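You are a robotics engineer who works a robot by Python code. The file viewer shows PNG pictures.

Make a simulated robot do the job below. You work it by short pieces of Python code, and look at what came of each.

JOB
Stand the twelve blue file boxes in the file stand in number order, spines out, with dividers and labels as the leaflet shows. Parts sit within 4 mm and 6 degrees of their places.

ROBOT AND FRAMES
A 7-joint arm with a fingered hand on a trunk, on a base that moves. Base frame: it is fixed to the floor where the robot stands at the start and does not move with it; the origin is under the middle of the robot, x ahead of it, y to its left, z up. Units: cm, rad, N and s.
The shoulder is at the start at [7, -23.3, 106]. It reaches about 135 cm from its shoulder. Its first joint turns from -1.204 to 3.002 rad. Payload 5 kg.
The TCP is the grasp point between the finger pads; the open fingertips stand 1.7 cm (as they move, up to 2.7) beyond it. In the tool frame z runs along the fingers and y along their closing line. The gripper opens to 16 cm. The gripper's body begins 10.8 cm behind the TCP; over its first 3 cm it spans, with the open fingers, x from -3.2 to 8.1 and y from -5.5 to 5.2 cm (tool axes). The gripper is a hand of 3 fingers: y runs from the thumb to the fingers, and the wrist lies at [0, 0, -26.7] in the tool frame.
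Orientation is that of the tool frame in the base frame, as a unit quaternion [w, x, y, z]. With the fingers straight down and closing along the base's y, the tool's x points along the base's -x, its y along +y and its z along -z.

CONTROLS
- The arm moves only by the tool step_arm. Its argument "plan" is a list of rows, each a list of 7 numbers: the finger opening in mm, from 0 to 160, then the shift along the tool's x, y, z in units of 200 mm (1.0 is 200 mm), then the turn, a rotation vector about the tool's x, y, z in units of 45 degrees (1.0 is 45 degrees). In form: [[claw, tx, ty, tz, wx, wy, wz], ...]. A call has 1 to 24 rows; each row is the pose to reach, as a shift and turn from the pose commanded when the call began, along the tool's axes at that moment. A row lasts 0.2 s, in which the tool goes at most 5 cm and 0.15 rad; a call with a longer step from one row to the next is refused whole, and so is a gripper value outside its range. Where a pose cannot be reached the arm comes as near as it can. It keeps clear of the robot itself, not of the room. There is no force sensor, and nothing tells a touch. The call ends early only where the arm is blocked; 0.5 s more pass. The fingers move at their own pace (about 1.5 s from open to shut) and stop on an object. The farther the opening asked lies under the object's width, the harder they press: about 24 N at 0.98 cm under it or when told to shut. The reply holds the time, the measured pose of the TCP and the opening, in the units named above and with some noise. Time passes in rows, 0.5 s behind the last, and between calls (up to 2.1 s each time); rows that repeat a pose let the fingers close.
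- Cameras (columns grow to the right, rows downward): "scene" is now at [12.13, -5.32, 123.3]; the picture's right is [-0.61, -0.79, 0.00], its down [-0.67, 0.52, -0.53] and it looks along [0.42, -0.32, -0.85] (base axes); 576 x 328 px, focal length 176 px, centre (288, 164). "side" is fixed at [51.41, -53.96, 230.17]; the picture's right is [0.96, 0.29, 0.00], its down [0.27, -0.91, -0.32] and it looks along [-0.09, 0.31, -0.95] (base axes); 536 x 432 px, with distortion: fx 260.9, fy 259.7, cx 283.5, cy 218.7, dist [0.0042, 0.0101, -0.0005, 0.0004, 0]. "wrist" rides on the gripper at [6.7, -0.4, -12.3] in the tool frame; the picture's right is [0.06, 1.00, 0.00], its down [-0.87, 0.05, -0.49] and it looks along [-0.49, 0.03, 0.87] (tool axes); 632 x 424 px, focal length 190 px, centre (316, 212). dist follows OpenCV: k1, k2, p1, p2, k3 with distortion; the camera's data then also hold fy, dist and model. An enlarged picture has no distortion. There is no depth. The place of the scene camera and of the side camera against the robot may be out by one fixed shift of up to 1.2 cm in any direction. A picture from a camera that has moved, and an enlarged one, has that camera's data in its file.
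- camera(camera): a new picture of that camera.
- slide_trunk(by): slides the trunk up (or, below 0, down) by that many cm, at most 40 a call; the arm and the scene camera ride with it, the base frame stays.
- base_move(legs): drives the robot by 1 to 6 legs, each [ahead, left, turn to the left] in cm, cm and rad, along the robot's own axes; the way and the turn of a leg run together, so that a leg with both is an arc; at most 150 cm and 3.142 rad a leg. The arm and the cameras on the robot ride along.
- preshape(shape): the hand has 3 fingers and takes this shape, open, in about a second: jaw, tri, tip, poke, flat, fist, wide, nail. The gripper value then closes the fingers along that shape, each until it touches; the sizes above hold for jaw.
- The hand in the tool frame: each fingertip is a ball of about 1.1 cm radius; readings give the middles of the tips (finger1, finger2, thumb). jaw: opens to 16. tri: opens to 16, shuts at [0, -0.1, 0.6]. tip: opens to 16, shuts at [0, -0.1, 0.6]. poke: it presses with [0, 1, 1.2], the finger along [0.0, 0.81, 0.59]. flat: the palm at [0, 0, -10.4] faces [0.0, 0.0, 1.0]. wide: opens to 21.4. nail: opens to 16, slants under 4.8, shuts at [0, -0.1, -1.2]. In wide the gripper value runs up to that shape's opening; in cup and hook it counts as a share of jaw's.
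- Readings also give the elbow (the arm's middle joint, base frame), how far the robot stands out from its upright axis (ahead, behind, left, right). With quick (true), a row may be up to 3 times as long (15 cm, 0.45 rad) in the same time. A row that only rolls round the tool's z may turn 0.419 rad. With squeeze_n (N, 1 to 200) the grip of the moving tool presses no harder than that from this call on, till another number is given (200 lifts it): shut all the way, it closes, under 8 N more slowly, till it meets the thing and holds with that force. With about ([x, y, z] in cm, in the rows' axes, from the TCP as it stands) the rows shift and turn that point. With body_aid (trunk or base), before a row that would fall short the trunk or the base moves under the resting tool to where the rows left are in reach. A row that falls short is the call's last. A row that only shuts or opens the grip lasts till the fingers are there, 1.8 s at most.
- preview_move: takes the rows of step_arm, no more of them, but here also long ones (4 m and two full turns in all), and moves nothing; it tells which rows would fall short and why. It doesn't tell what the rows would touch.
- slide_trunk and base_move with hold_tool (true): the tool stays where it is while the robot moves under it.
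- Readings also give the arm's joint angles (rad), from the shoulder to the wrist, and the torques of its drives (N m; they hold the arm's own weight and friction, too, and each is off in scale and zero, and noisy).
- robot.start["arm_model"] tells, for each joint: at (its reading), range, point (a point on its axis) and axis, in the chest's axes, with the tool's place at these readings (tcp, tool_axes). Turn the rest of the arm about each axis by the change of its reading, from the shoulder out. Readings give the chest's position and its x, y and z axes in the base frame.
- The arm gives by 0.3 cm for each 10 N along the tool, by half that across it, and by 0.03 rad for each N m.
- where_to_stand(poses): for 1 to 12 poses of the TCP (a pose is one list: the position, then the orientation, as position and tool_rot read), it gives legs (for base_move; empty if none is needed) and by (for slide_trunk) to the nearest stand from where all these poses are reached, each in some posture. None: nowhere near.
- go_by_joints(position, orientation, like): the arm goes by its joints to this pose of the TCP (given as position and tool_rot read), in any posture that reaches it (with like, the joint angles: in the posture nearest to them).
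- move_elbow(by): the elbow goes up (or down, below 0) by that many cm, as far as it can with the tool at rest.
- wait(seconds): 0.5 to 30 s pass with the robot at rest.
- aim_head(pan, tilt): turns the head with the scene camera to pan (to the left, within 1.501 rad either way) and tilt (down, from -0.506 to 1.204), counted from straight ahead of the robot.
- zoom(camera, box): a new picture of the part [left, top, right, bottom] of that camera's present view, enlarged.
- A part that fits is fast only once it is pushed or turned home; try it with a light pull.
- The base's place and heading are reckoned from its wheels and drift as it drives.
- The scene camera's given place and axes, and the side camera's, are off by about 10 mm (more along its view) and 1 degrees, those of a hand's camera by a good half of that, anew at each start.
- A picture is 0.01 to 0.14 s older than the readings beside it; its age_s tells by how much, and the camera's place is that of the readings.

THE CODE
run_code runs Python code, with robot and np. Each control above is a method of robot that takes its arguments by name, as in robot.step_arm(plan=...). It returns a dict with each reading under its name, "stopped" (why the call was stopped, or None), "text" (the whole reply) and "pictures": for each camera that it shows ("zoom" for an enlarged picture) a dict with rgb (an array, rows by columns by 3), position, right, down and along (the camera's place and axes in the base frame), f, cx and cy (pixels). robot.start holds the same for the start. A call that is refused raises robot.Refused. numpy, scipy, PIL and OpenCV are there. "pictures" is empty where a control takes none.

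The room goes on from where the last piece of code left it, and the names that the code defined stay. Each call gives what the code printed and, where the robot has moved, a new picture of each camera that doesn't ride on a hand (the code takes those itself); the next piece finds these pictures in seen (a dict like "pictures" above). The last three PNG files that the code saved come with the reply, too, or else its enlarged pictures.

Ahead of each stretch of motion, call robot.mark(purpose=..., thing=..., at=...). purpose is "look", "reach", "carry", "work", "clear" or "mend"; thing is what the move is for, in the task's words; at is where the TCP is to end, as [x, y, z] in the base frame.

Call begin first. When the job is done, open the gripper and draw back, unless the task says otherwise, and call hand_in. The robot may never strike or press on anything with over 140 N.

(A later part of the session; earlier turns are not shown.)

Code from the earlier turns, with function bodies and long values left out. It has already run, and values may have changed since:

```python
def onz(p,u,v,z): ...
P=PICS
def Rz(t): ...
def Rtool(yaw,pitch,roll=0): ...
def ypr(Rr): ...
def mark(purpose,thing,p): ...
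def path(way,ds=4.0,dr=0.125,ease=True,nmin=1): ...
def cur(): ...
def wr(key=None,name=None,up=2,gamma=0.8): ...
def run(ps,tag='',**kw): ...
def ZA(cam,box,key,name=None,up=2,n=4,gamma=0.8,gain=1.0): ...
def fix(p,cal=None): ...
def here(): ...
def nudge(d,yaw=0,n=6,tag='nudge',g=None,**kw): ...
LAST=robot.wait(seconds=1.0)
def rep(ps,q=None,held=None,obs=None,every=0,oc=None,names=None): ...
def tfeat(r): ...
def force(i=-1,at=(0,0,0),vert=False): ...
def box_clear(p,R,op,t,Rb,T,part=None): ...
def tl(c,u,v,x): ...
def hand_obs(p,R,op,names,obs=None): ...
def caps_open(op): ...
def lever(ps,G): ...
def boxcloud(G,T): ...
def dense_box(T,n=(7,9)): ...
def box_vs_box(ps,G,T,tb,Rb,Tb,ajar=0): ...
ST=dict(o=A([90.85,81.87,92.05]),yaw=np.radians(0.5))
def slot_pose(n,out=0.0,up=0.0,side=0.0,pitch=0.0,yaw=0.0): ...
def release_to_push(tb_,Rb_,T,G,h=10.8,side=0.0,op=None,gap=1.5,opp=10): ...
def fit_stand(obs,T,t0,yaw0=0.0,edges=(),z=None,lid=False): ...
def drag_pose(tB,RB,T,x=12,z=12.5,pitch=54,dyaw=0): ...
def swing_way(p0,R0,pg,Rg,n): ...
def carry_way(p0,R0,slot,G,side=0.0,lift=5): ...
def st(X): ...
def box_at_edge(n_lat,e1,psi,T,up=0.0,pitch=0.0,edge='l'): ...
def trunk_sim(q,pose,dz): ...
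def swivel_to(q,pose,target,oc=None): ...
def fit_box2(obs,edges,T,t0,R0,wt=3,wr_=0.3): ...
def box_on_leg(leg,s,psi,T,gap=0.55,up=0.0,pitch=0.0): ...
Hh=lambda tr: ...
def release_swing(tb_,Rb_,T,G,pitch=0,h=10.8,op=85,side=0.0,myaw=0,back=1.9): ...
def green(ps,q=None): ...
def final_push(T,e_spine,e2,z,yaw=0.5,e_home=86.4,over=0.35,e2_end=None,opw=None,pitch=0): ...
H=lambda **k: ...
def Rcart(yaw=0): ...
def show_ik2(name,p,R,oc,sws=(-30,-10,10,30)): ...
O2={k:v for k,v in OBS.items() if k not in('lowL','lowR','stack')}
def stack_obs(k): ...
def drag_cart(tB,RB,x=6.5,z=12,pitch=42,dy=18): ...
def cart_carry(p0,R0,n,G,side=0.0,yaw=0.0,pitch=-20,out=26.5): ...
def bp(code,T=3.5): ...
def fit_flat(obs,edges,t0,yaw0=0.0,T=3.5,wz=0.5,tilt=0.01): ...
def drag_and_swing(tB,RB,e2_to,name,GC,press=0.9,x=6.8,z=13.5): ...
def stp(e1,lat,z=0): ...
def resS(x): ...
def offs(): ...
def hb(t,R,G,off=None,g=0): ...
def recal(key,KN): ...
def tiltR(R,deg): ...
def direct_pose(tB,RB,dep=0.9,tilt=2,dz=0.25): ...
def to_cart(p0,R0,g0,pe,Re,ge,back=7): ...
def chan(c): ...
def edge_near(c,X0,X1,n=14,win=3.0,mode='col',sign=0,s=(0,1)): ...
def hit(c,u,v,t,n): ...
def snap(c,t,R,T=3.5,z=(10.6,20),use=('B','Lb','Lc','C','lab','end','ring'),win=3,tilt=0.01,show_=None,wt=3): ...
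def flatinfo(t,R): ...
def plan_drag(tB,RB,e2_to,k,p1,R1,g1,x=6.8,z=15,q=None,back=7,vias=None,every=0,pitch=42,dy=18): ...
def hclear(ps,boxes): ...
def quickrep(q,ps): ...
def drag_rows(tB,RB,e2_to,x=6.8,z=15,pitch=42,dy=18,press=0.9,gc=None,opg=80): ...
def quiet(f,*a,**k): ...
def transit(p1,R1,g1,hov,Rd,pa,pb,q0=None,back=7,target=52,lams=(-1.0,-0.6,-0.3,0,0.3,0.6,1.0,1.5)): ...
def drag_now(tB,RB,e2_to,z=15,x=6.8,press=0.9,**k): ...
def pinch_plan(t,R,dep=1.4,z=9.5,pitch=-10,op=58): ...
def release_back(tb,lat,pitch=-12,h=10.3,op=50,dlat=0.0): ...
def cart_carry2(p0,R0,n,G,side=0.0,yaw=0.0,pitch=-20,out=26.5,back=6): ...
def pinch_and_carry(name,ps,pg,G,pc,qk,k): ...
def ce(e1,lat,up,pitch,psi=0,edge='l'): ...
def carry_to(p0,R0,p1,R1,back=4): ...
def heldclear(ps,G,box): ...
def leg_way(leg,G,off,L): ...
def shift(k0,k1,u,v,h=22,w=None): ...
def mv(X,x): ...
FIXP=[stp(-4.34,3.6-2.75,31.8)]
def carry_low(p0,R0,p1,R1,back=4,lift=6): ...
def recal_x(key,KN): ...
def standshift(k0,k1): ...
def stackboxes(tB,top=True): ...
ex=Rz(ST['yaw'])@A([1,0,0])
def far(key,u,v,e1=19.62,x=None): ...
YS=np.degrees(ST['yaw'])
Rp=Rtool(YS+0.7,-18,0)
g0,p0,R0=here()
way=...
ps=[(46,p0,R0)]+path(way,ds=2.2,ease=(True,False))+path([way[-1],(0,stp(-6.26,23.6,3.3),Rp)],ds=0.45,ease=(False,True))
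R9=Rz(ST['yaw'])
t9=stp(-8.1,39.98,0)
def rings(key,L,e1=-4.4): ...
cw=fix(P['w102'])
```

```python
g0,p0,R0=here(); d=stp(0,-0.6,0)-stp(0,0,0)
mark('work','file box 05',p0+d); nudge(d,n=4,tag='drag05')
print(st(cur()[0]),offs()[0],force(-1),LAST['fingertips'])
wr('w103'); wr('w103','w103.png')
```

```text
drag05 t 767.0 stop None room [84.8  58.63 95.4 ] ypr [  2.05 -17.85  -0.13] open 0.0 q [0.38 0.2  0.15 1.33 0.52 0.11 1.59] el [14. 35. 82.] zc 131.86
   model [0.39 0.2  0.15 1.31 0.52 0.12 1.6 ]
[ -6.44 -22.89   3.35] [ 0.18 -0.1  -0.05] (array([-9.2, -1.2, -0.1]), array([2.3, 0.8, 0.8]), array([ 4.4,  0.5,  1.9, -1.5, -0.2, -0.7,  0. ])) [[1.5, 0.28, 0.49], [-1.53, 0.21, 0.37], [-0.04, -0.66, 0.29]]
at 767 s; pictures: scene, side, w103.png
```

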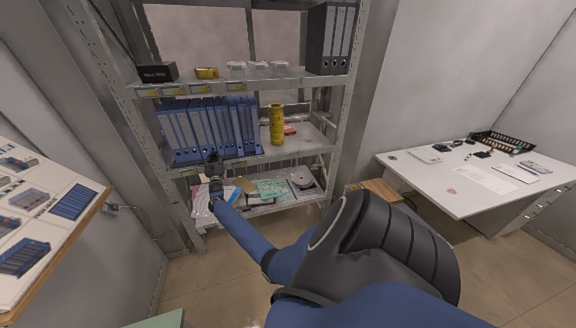

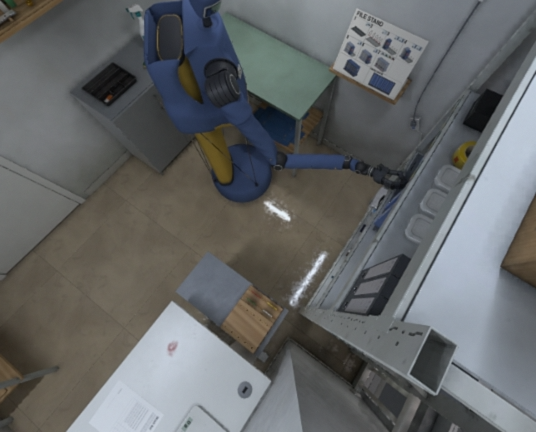

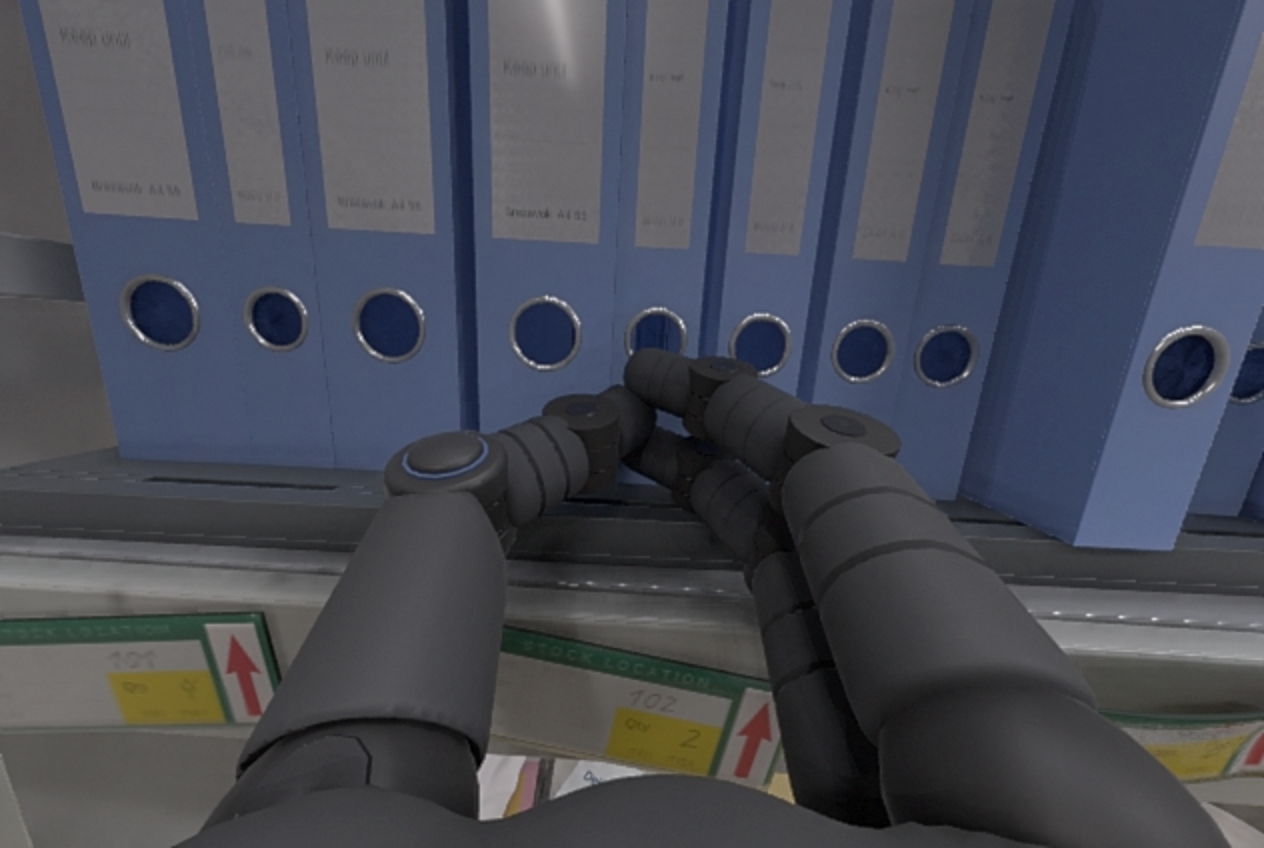

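```python
g0,p0,R0=here()
way=[(0,p0,R0),(0,stp(-7.6,23.3,3.5),R0),(0,stp(-10.0,29,3.8),R0),(0,stp(-11.2,36.5,3.6),R0),(0,stp(-10.9,39.6,3.4),R0)]
pa=path(way,ds=2.6,ease=(True,True)); pb=path([way[-1],(0,stp(-9.0,39.6,3.4),R0)],ds=0.6)
rep(pa+pb,obs=O2,names=['tray','mid','b12'])
print([box_clear(p,R,g/10,t9,R9,3.5) for g,p,R in pa+pb])
mark('reach','file box 09',pa[-1][1]); run(pa+pb,'to09')
print(st(cur()[0]),offs()[0],force(-1))
wr('w104'); wr('w104','w104.png')
```

```text
rows 14 q [0.17 0.31 0.27 1.51 0.44 0.03 1.72] sw 15 marg 0.60 j2 err 0.00 body 7.8 green 22.7 arm 16.3 mid hand -1.7 b9 [13, 0]
    {'tray': 1.4, 'mid': 2.0, 'b12': 5.4}
[9.62, 8.57, 6.86, 5.03, 3.51, 2.18, 0.92, 0.73, 0.58, 0.33, -0.19, -0.7, -1.11, -1.15]
to09 t 770.1 stop None room [82.67 41.97 95.56] ypr [  2.39 -18.08  -0.15] open 0.0 q [0.16 0.32 0.27 1.53 0.44 0.02 1.72] el [10. 22. 80.] zc 131.94
   model [0.17 0.31 0.27 1.51 0.44 0.03 1.72]
[ -9.05 -39.48   3.51] [ 0.06 -0.12 -0.11] (array([-1.9, -0.5,  0.4]), array([2.5, 0.8, 0.8]), array([ 0.4,  0.1,  0. , -0.5, -0.2, -0.3,  0. ]))
at 770 s; pictures: scene, side, w104.png
```

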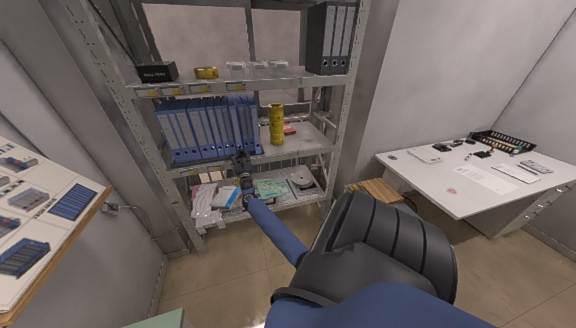

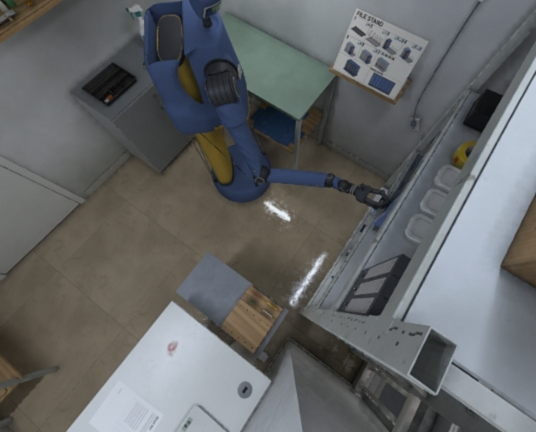

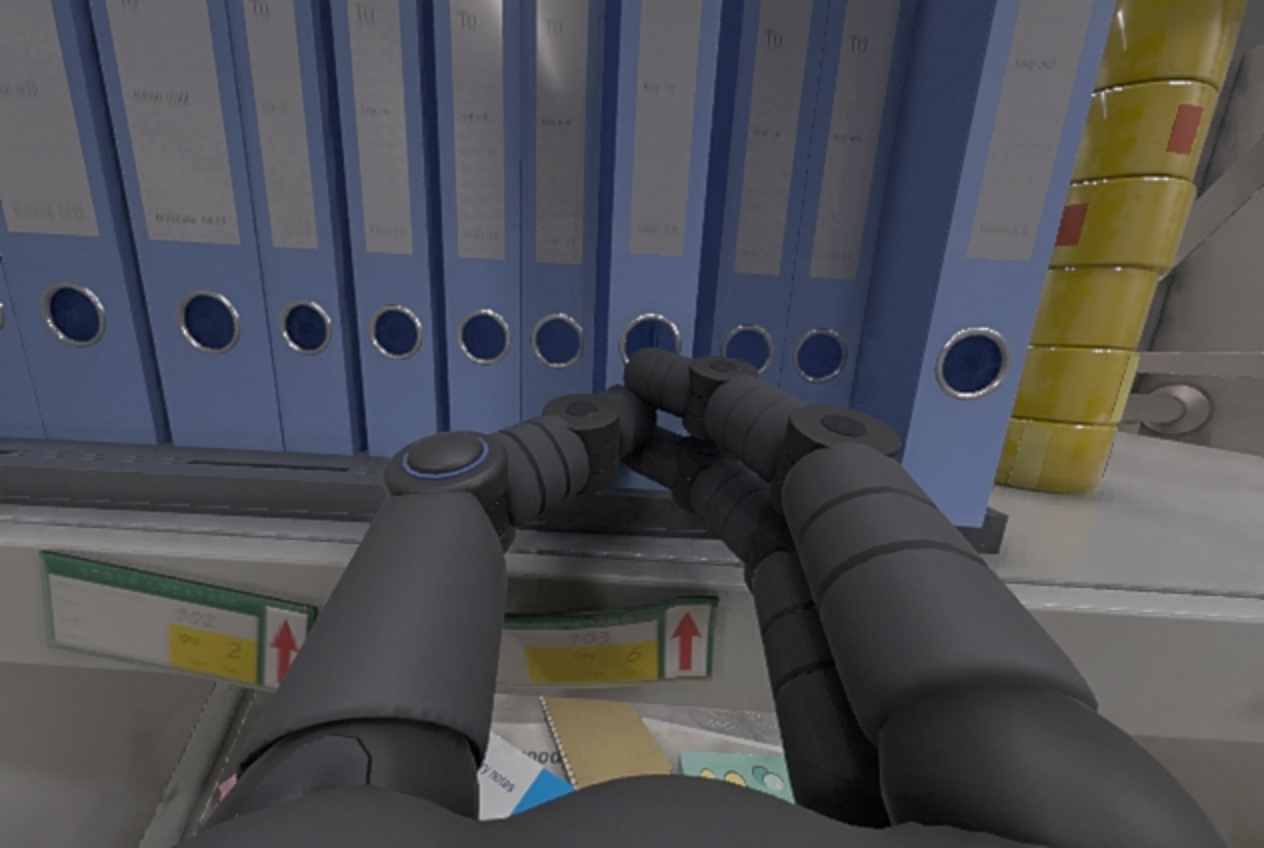

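```python
g0,p0,R0=here()
ps=path([(0,p0,R0),(0,stp(-7.2,39.3,3.4),R0),(0,stp(-6.38,39.2,3.4),R0)],ds=0.6)
mark('work','file box 09',ps[-1][1]); run(ps,'push09')
print(st(cur()[0]),offs()[0],force(-1))
wr('w105'); wr('w105','w105.png')
ZA('scene',[145,85,285,185],'s105','s105.png',up=2)
```

```text
push09 t 771.8 stop None room [85.32 42.26 95.55] ypr [  2.39 -17.93  -0.17] open 0.0 q [0.21 0.33 0.27 1.46 0.43 0.04 1.72] el [12. 23. 81.] zc 131.94
   model [0.21 0.33 0.27 1.45 0.43 0.05 1.73]
[ -6.4  -39.26   3.5 ] [ 0.02  0.06 -0.1 ] (array([-4.2, -0.6,  0.6]), array([2.5, 0.8, 0.8]), array([ 0.9,  0.3,  0.5, -1.4, -0.3, -0.4,  0. ]))
at 772 s; pictures: scene, side, w105.png, s105.png
```

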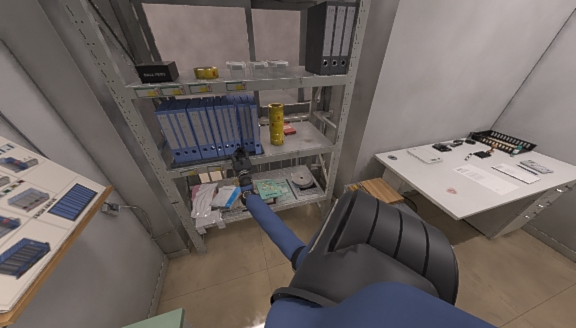

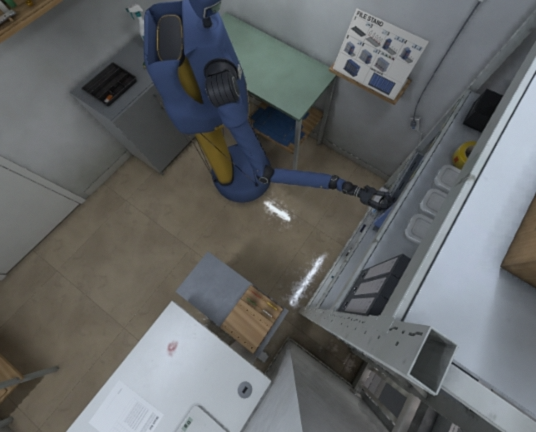

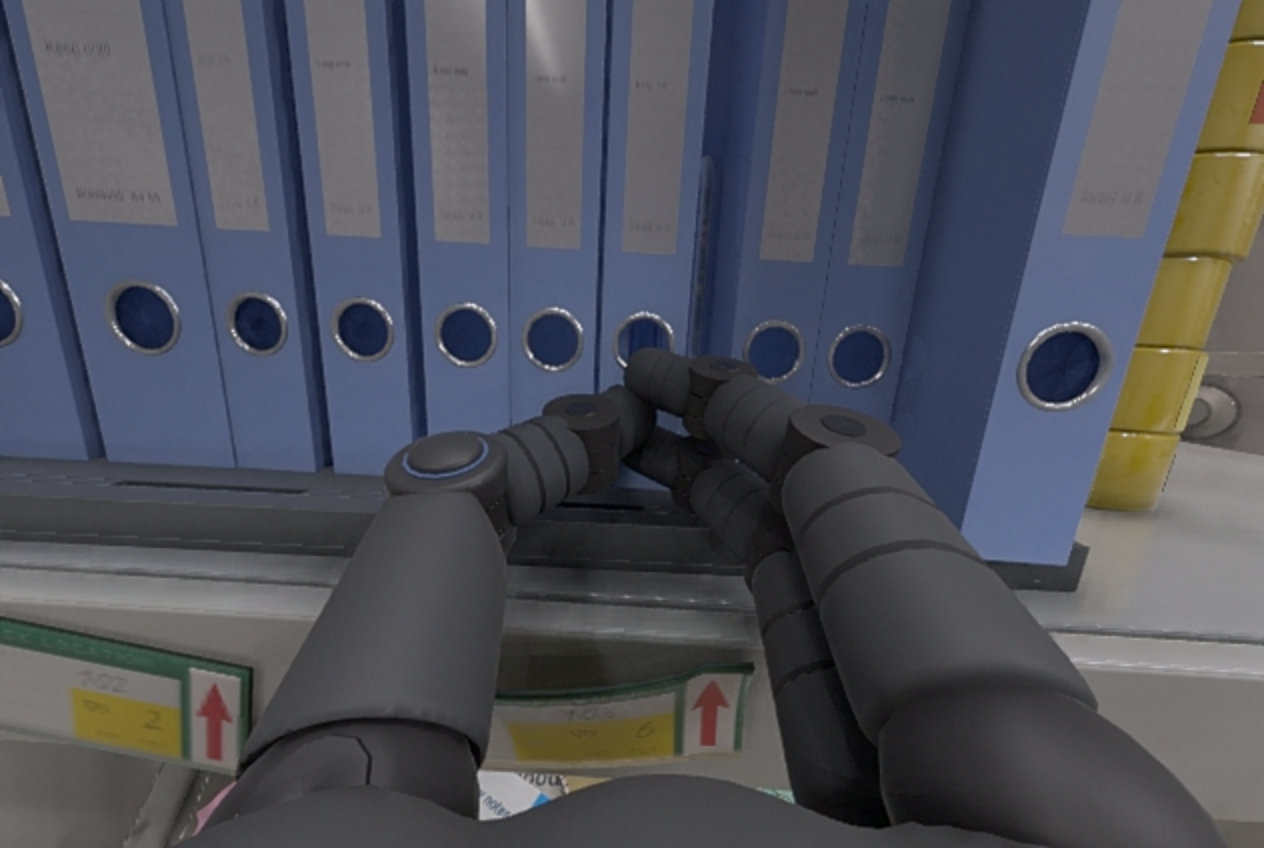

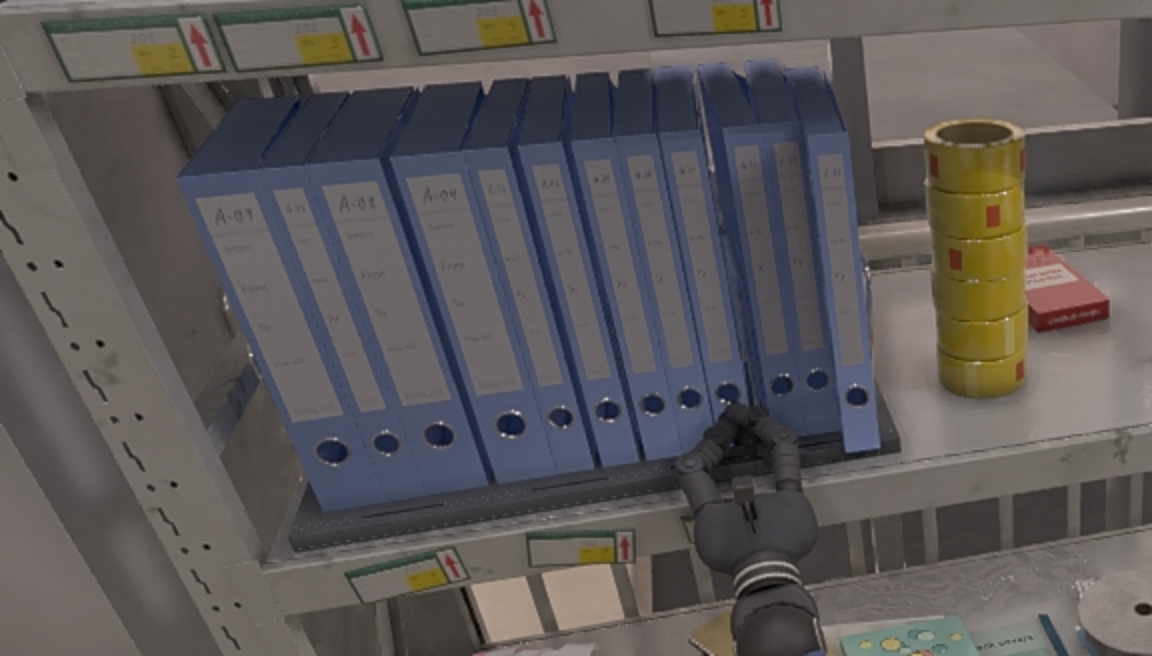

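```python
rings('w105',{'04':(144,318),'05':(258,323),'06':(363,329),'07':(466,334),'08':(553,339),'09':(645,343),'10':(774,351),'11':(859,356)})
print('12',st(hit(fix(P['w105']),1065,366,stp(-8.3,0),ex)))
cw=fix(P['w105']); print('slot2',st(onz(cw,115/2,483/2,92.05)),st(onz(cw,306/2,492/2,92.05)),'slot3 R',st(onz(cw,644/2,508/2,92.05)))
print('12 bottom R',st(onz(cw,1068/2,566/2,92.05)),'tray corner',st(onz(cw,1088/2,546/2,92.05)))
ZA('scene',[218,88,250,106],'zt4','zt4.png',up=2,gamma=0.7)
ZA('scene',[222,88,270,130],'zr4','zr4.png',up=2,gamma=0.7)
```

```text
04 [ -4.4  -19.06   6.03]
05 [ -4.4  -23.61   6.1 ]
06 [ -4.4  -27.81   6.12]
07 [ -4.4  -31.96   6.16]
08 [ -4.4  -35.47   6.17]
09 [ -4.4  -39.2    6.24]
10 [ -4.4  -44.45   6.23]
11 [ -4.4  -47.93   6.24]
12 [ -8.3  -52.02   6.25]
slot2 [ -6.86 -19.93   0.  ] [ -6.7 -26.8   0. ] slot3 R [ -6.42 -39.5    0.  ]
12 bottom R [ -9.08 -53.02   0.  ] tray corner [ -7.56 -55.48   0.  ]
at 772 s; pictures: zt4.png, zr4.png
```

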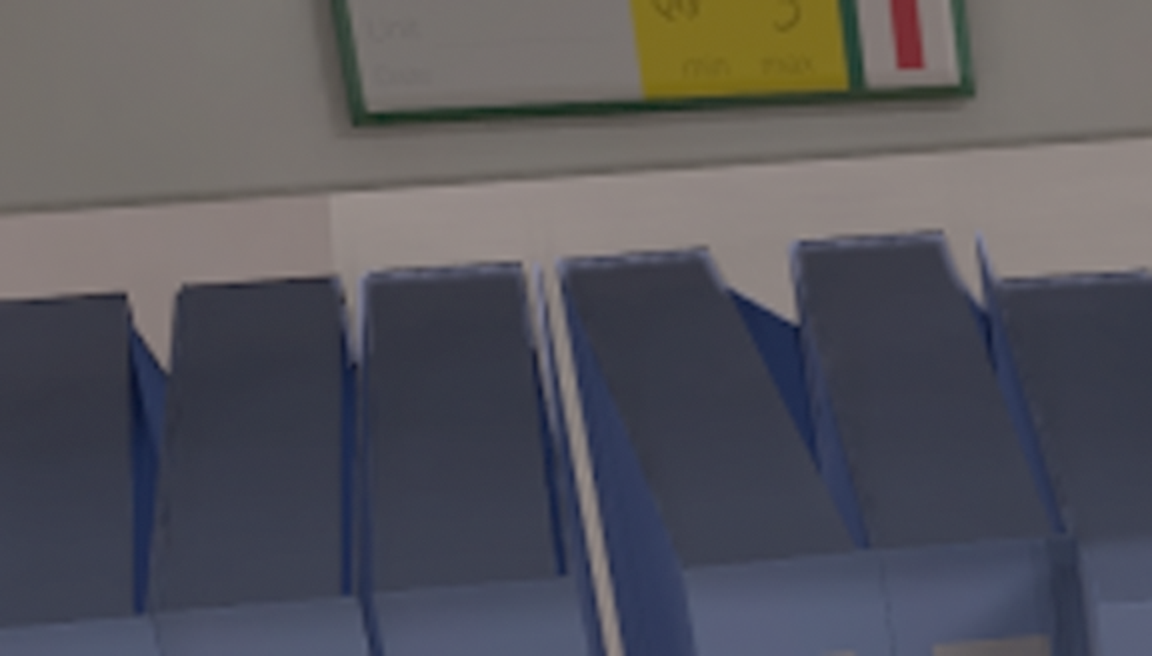

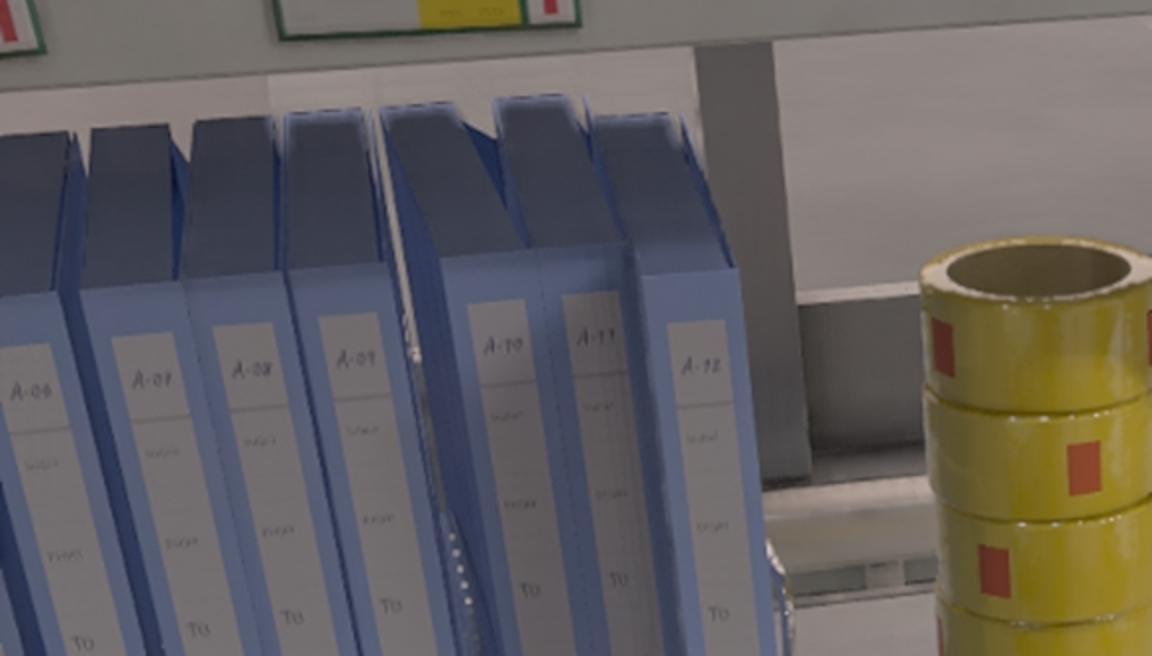

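```python
x105=recal_x('s105',[(FIXP[0],179,179),(stp(-4.34,0.85),322,510)])
for n,(u,v) in {'08':(180,287),'09':(366,272),'10':(558,260),'11':(793,243)}.items(): print(n,far('zt4',u,v,x=x105))
for n,(u,v) in {'08':(150,614),'09':(370,594),'10':(683,569),'11':(880,549)}.items(): print(n,'near',far('zt4',u,v,-4.38,x=x105))
print('12 far',far('zt4',997,281,15,x=x105))
g0,p0,R0=here(); d=stp(0.1,0.4,0)-stp(0,0,0)
mark('work','file box 09',p0+d); nudge(d,n=3,tag='drag09')
print(st(cur()[0]),offs()[0],force(-1))
wr('w106'); wr('w106','w106.png')
```

```text
08 [ 19.62 -34.33  32.09]
09 [ 19.62 -38.09  32.13]
10 [ 19.62 -42.02  32.11]
11 [ 19.62 -46.93  32.12]
08 near [ -4.38 -33.52  32.14]
09 near [ -4.38 -37.25  32.17]
10 near [ -4.38 -42.66  32.15]
11 near [ -4.38 -46.16  32.22]
12 far [ 15.   -50.69  32.14]
drag09 t 772.9 stop None room [85.23 42.04 95.36] ypr [  2.46 -17.92  -0.1 ] open 0.0 q [0.21 0.33 0.27 1.46 0.42 0.04 1.73] el [12. 23. 81.] zc 131.94
   model [0.21 0.33 0.27 1.45 0.42 0.05 1.73]
[ -6.49 -39.49   3.31] [ 0.21 -0.11  0.09] (array([-5.5,  0.5,  0.2]), array([2.5, 0.8, 0.8]), array([ 1.8,  0.3,  2.4, -1.1,  0.1, -0.5,  0.2]))
at 773 s; pictures: scene, side, w106.png
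```

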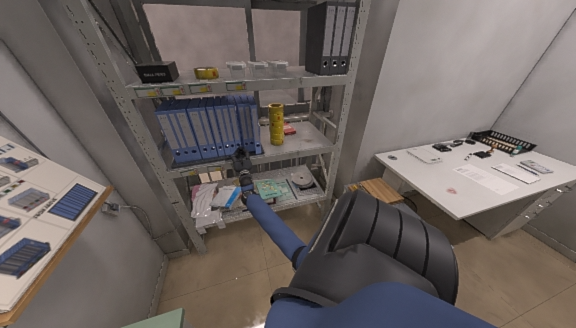

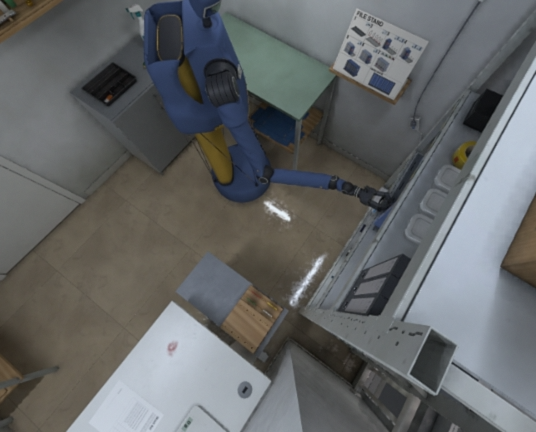

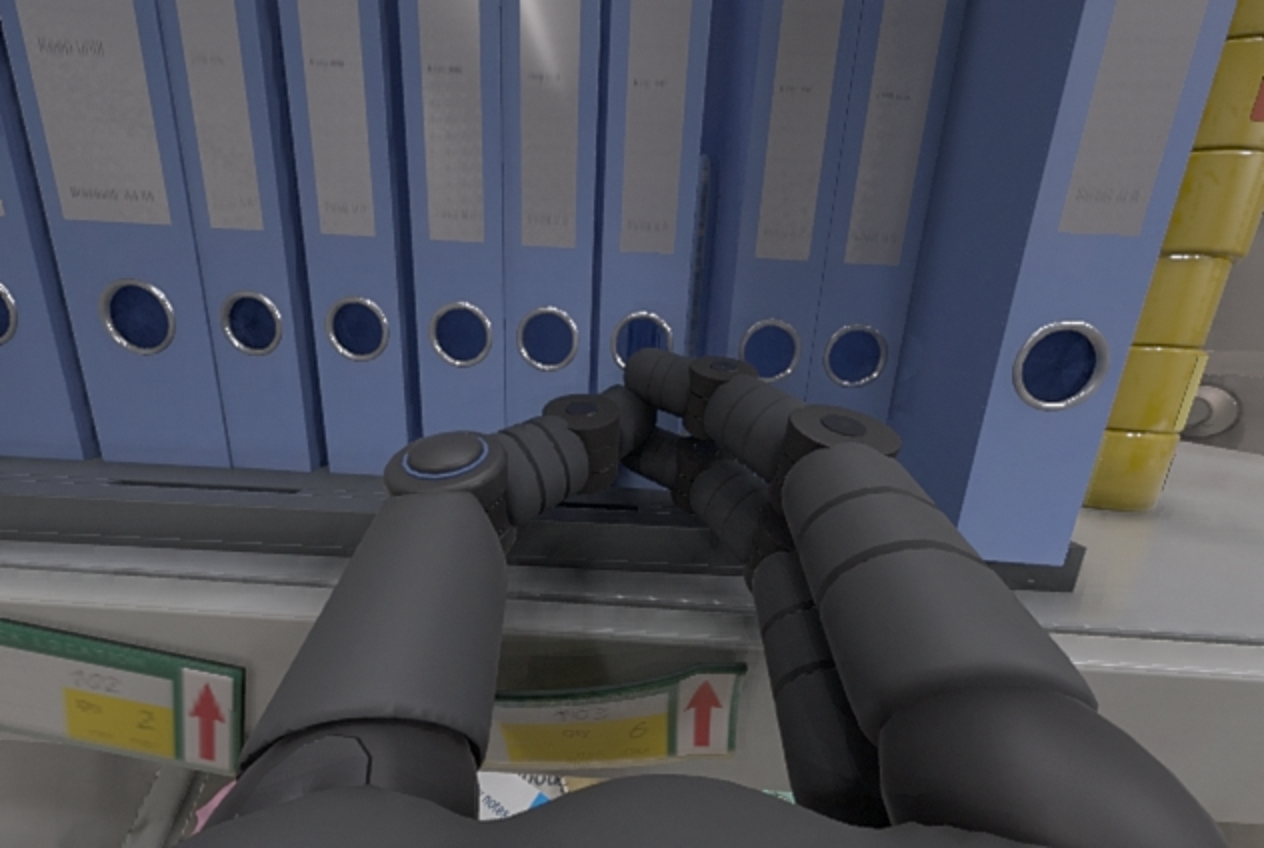

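```python
g0,p0,R0=here(); Rq=Rtool(YS-2.0,-15,0)
R12=Rz(ST['yaw']-np.radians(2.9)); t12=stp(-9.2,51.4,0)
way=[(0,p0,R0),(8,stp(-8.6,40.2,3.6),R0),(30,stp(-11.8,43.5,4.0),R0),(52,stp(-12.6,48.5,4.2),Rq),(56,stp(-12.0,51.3,4.2),Rq)]
ps=path(way,ds=2.2)
rep(ps,obs=O2,names=['tray','mid','tape'])
cl=[box_clear(p,R,g/10,t12,R12,3.5) for g,p,R in ps]; print(cl)
if min(cl)>0.5:
    mark('reach','file box 12',ps[-1][1]); run(ps,'to12')
    print(st(cur()[0]),offs()[0])
    wr('w107'); wr('w107','w107.png')
```

```text
rows 9 q [ 0.02  0.36  0.39  1.65  0.4  -0.08  1.78] sw 21 marg 0.72 j2 err 0.00 body 10.6 green 33.9 arm 15.7 mid hand -1.7 b9 [0, 0]
    {'tray': 1.5, 'mid': 1.7, 'tape': 13.3}
[4.41, 4.33, 3.54, 2.85, 1.49, 1.33, 1.37, 1.39, 1.71]
to12 t 775.0 stop None room [79.97 30.07 96.3 ] ypr [ -0.5  -14.88  -0.38] open 5.44 q [ 0.01  0.37  0.39  1.67  0.41 -0.09  1.78] el [ 6. 14. 80.] zc 131.92
   model [ 0.02  0.36  0.39  1.65  0.4  -0.08  1.78]
[-12.09 -51.29   4.25] [ 0.09 -0.   -0.05]
at 775 s; pictures: scene, side, w107.png
```

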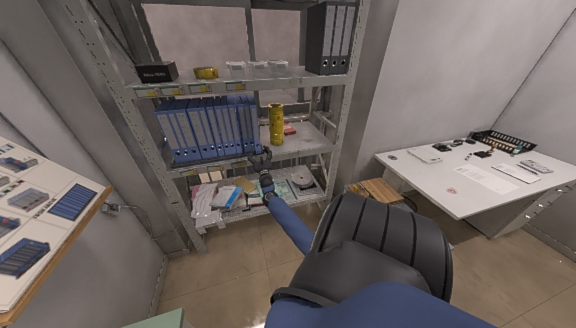

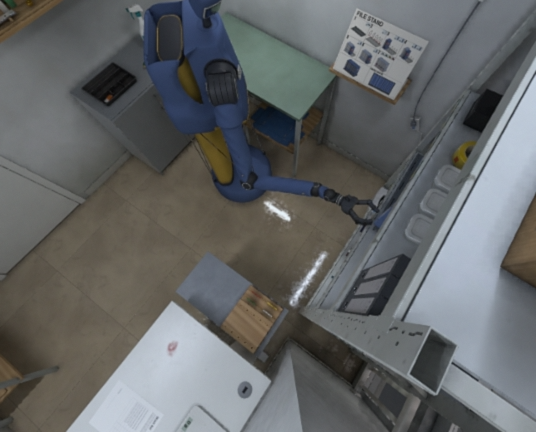

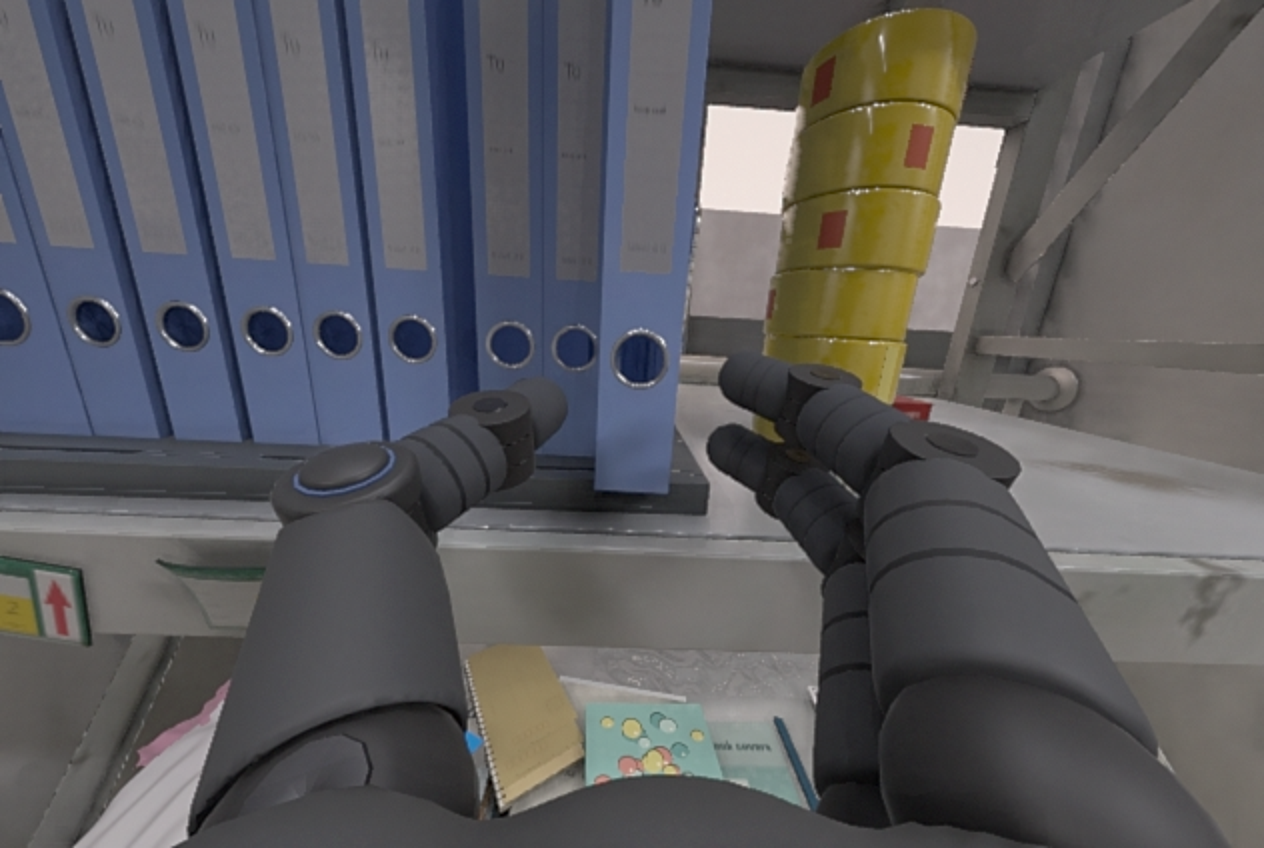

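```python
cw=fix(P['w107'])
print('12 bottom',st(onz(cw,595/2,490/2,92.05)),st(onz(cw,668/2,493/2,92.05)),'11 bottom',st(onz(cw,570/2,456/2,92.05)),'tray corner',st(onz(cw,709/2,485/2,92.05)))
rings('w107',{'07':(269,331),'08':(339,335),'09':(414,339),'10':(510,344),'11':(575,347)})
ZA('wrist',[270,60,400,270],'zw','zw.png',up=2,gamma=0.6)
```

```text
12 bottom [ -9.26 -49.49   0.  ] [ -9.29 -52.91   0.  ] 11 bottom [ -4.71 -47.82   0.  ] tray corner [ -8.14 -55.15   0.  ]
07 [ -4.4  -32.05   6.06]
08 [ -4.4  -35.55   6.07]
09 [ -4.4  -39.39   6.1 ]
10 [ -4.4  -44.43   6.14]
11 [ -4.4  -47.93   6.19]
at 775 s; pictures: zw.png
```

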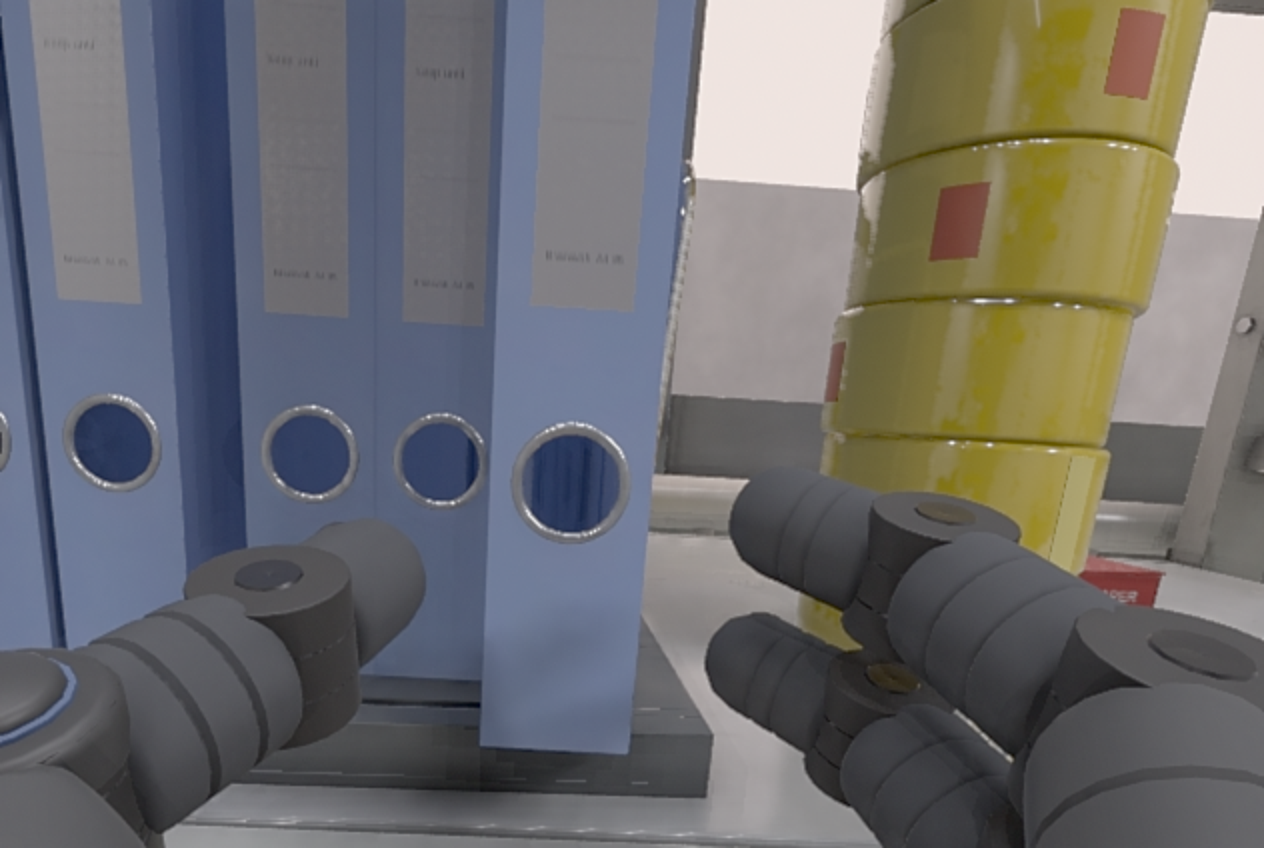

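```python
g0,p0,R0=here()
pg=stp(-8.15,51.3,4.2)
ps=path([(56,p0,R0),(56,pg,R0)],ds=1.4)+[(0,pg,R0)]
mark('reach','file box 12',pg); run(ps,'pinch12')
print(st(cur()[0]),LAST['fingertips'],LAST['opening'],force(-1))
R1_=Rtool(YS+1.5,-15,0)
ps=path([(0,pg,R0),(0,stp(-8.9,51.45,4.2),R0),(0,stp(-8.95,52.15,4.2),R1_)],ds=0.3,dr=0.02)
mark('work','file box 12',ps[-1][1]); run(ps,'swing12')
print(st(cur()[0]),ypr(cur()[1]),offs()[0],LAST['fingertips'],LAST['opening'],force(-1))
wr('w108'); wr('w108','w108.png')
ZA('scene',[222,88,270,130],'zr5','zr5.png',up=2,gamma=0.7)
ZA('scene',[145,85,285,185],'s108','s108.png',up=2)
```

```text
pinch12 t 777.8 stop None room [83.78 30.29 96.36] ypr [ -0.43 -14.87  -0.31] open 3.06 q [ 0.07  0.39  0.39  1.58  0.39 -0.07  1.79] el [ 9. 15. 81.] zc 131.92
   model [ 0.08  0.4   0.38  1.56  0.39 -0.06  1.8 ]
[ -8.28 -51.19   4.31] [[1.54, 2.57, 0.67], [-1.51, 2.46, 0.6], [0.02, -2.62, 0.43]] 3.06 (array([-3.8, -0.8,  0.4]), array([2.7, 0.8, 0.8]), array([ 2.4, -1.5,  0.2, -2.3, -0.4, -0.1, -0.1]))
swing12 t 779.5 stop None room [83.02 29.39 96.3 ] ypr [  2.69 -15.2   -0.17] open 3.01 q [ 0.03  0.41  0.4   1.6   0.34 -0.06  1.85] el [ 8. 13. 81.] zc 131.96
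   model [ 0.03  0.42  0.41  1.59  0.32 -0.05  1.86]
[ -9.06 -52.06   4.25] [  2.69 -15.2   -0.17] [ 0.11 -0.08 -0.05] [[1.54, 2.57, 0.67], [-1.51, 2.46, 0.6], [0.02, -2.62, 0.43]] 3.01 (array([-4.5,  1.8,  0.4]), array([2.7, 0.8, 0.8]), array([ 0.5,  1. ,  2.4, -2.8,  0.5, -0.3, -0. ]))
at 779 s; pictures: scene, side, w108.png, zr5.png, s108.png
```

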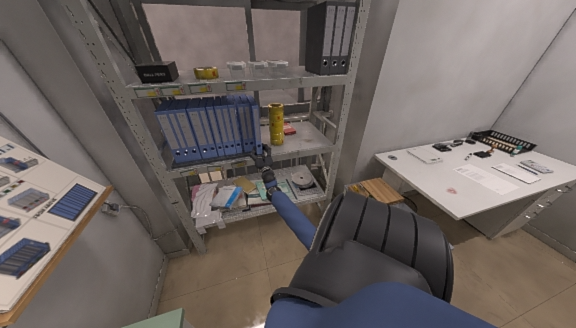

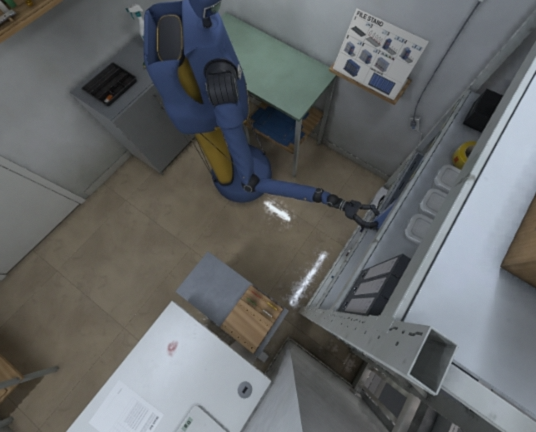

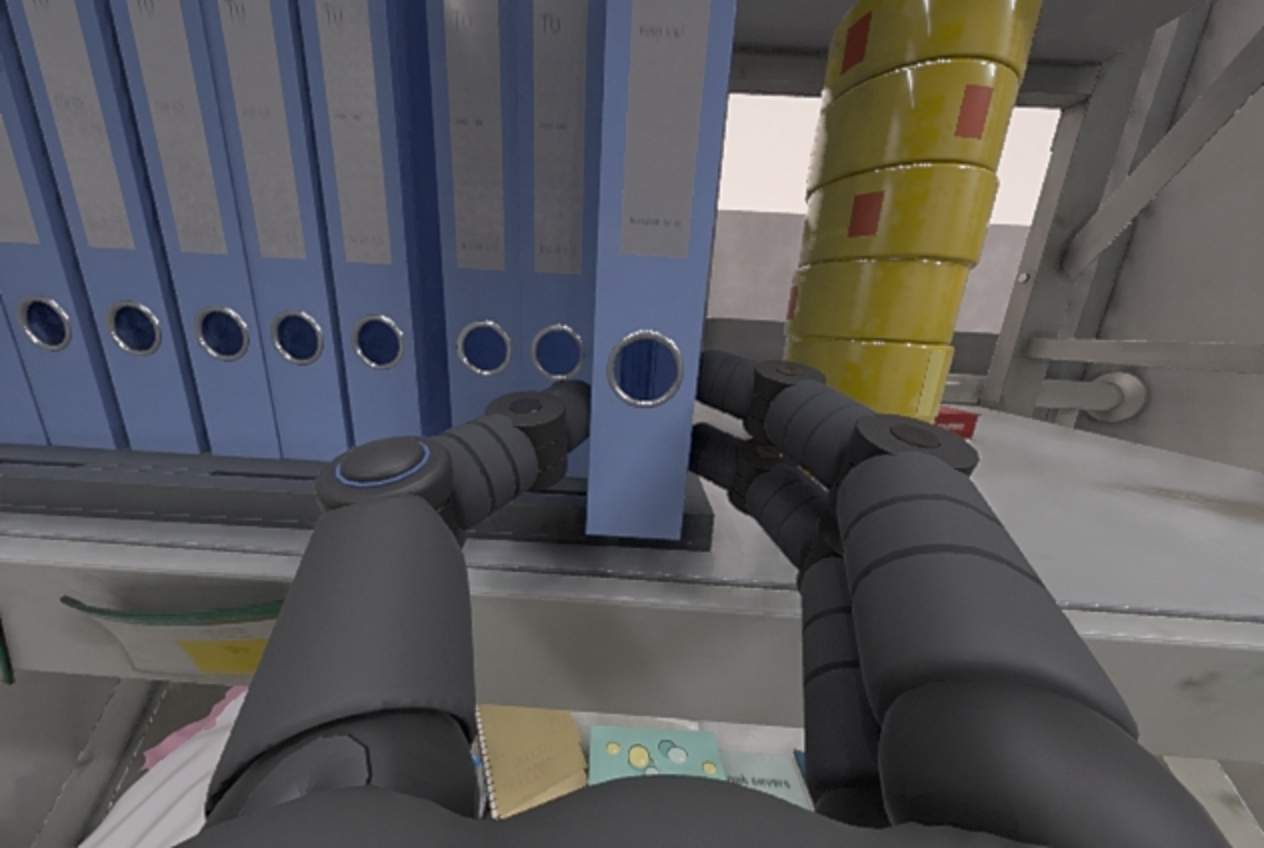

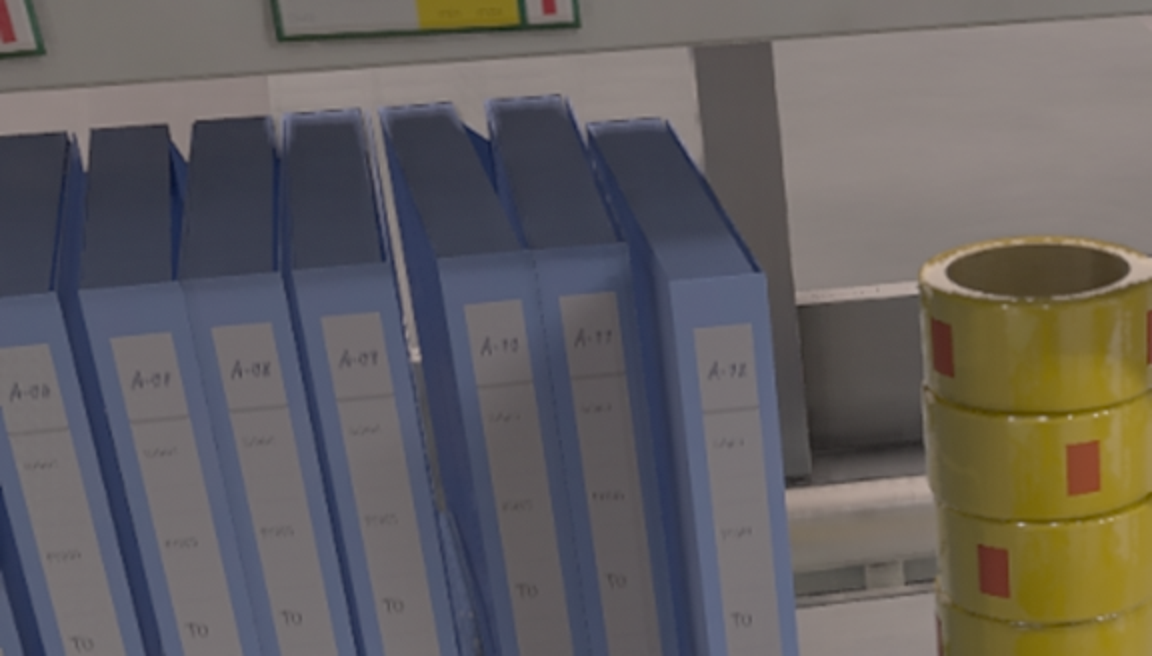

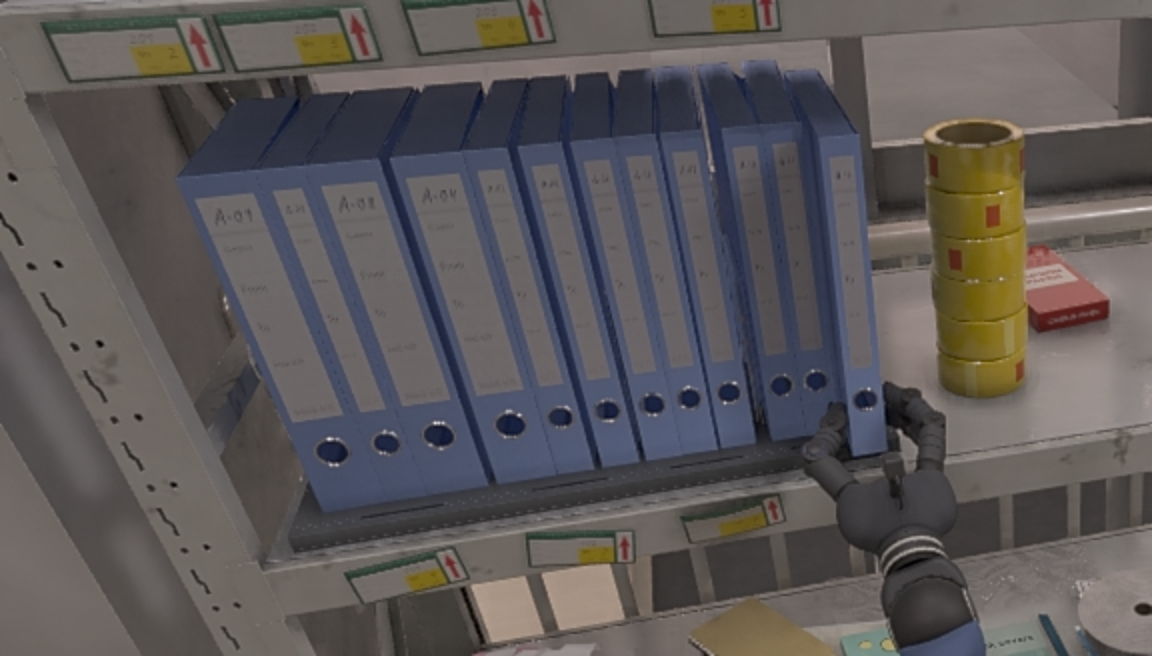

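```python
def bay4(key,far_,near_,e1n,x):
    for n,(u,v) in far_.items(): print(n,'far',far(key,u,v,19.62 if not n.startswith('12') else e1n+24,x=x))
    for n,(u,v) in near_.items(): print(n,'near',far(key,u,v,-4.38 if not n.startswith('12') else e1n,x=x))
x108=recal_x('s108',[(FIXP[0],178,179),(stp(-4.34,0.85),322,510)])
bay4('zr5',{'10':(381,107),'11':(487,100),'11R':(566,95),'12':(587,123),'12R':(667,118)},{'10':(438,259),'11':(535,251),'11R':(626,243),'12':(667,280),'12R':(764,273)},-9.8,x108)
cw=fix(P['w108']); print('12 bottom',st(onz(cw,586/2,535/2,92.05)),st(onz(cw,681/2,541/2,92.05)),'tray corner',st(onz(cw,713/2,515/2,92.05)))
rings('w108',{'07':(222,333),'08':(298,337),'09':(378,341),'10':(484,347),'11':(559,351)})
```

```text
10 far [ 19.62 -42.14  32.05]
11 far [ 19.62 -46.67  32.03]
11R far [ 19.62 -50.11  32.  ]
12 far [ 14.2  -50.36  32.04]
12R far [ 14.2  -53.78  32.01]
10 near [ -4.38 -42.63  32.07]
11 near [ -4.38 -46.15  32.06]
11R near [ -4.38 -49.51  32.07]
12 near [ -9.8  -50.25  32.16]
12R near [ -9.8  -53.76  32.11]
12 bottom [-10.11 -50.18   0.  ] [-10.12 -53.69   0.  ] tray corner [ -7.9  -55.31   0.  ]
07 [ -4.4  -31.96   6.08]
08 [ -4.4  -35.56   6.12]
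09 [ -4.4  -39.36   6.17]
10 [ -4.4  -44.39   6.2 ]
11 [ -4.4  -47.96   6.23]
at 779 s; pictures: none, as the robot has not moved
```

```python
g0,p0,R0=here(); R2_=Rtool(YS+3.5,-15,0)
ps=path([(0,p0,R0),(0,stp(-8.95,52.45,4.2),R2_)],ds=0.15,dr=0.02)
mark('work','file box 12',ps[-1][1]); run(ps,'swing12b')
print(st(cur()[0]),ypr(cur()[1]),offs()[0],LAST['fingertips'],LAST['opening'],force(-1))
ZA('scene',[222,88,270,130],'zr6','zr6.png',up=2,gamma=0.7)
wr('w109'); wr('w109','w109.png')
```

```text
swing12b t 780.5 stop None room [83.03 29.02 96.41] ypr [  4.99 -14.88  -0.02] open 3.0 q [ 0.01  0.43  0.41  1.6   0.3  -0.05  1.89] el [ 8. 11. 82.] zc 131.97
   model [ 0.01  0.44  0.41  1.59  0.29 -0.04  1.89]
[ -9.07 -52.44   4.36] [  4.99 -14.88  -0.02] [ 0.12 -0.01 -0.16] [[1.54, 2.57, 0.67], [-1.51, 2.46, 0.6], [0.02, -2.61, 0.55]] 3.0 (array([-5.7,  2. ,  2. ]), array([2.7, 0.8, 0.8]), array([ 0.9, -1.1,  1.8, -3.7,  0.5, -1. ,  0. ]))
at 781 s; pictures: scene, side, zr6.png, w109.png
```

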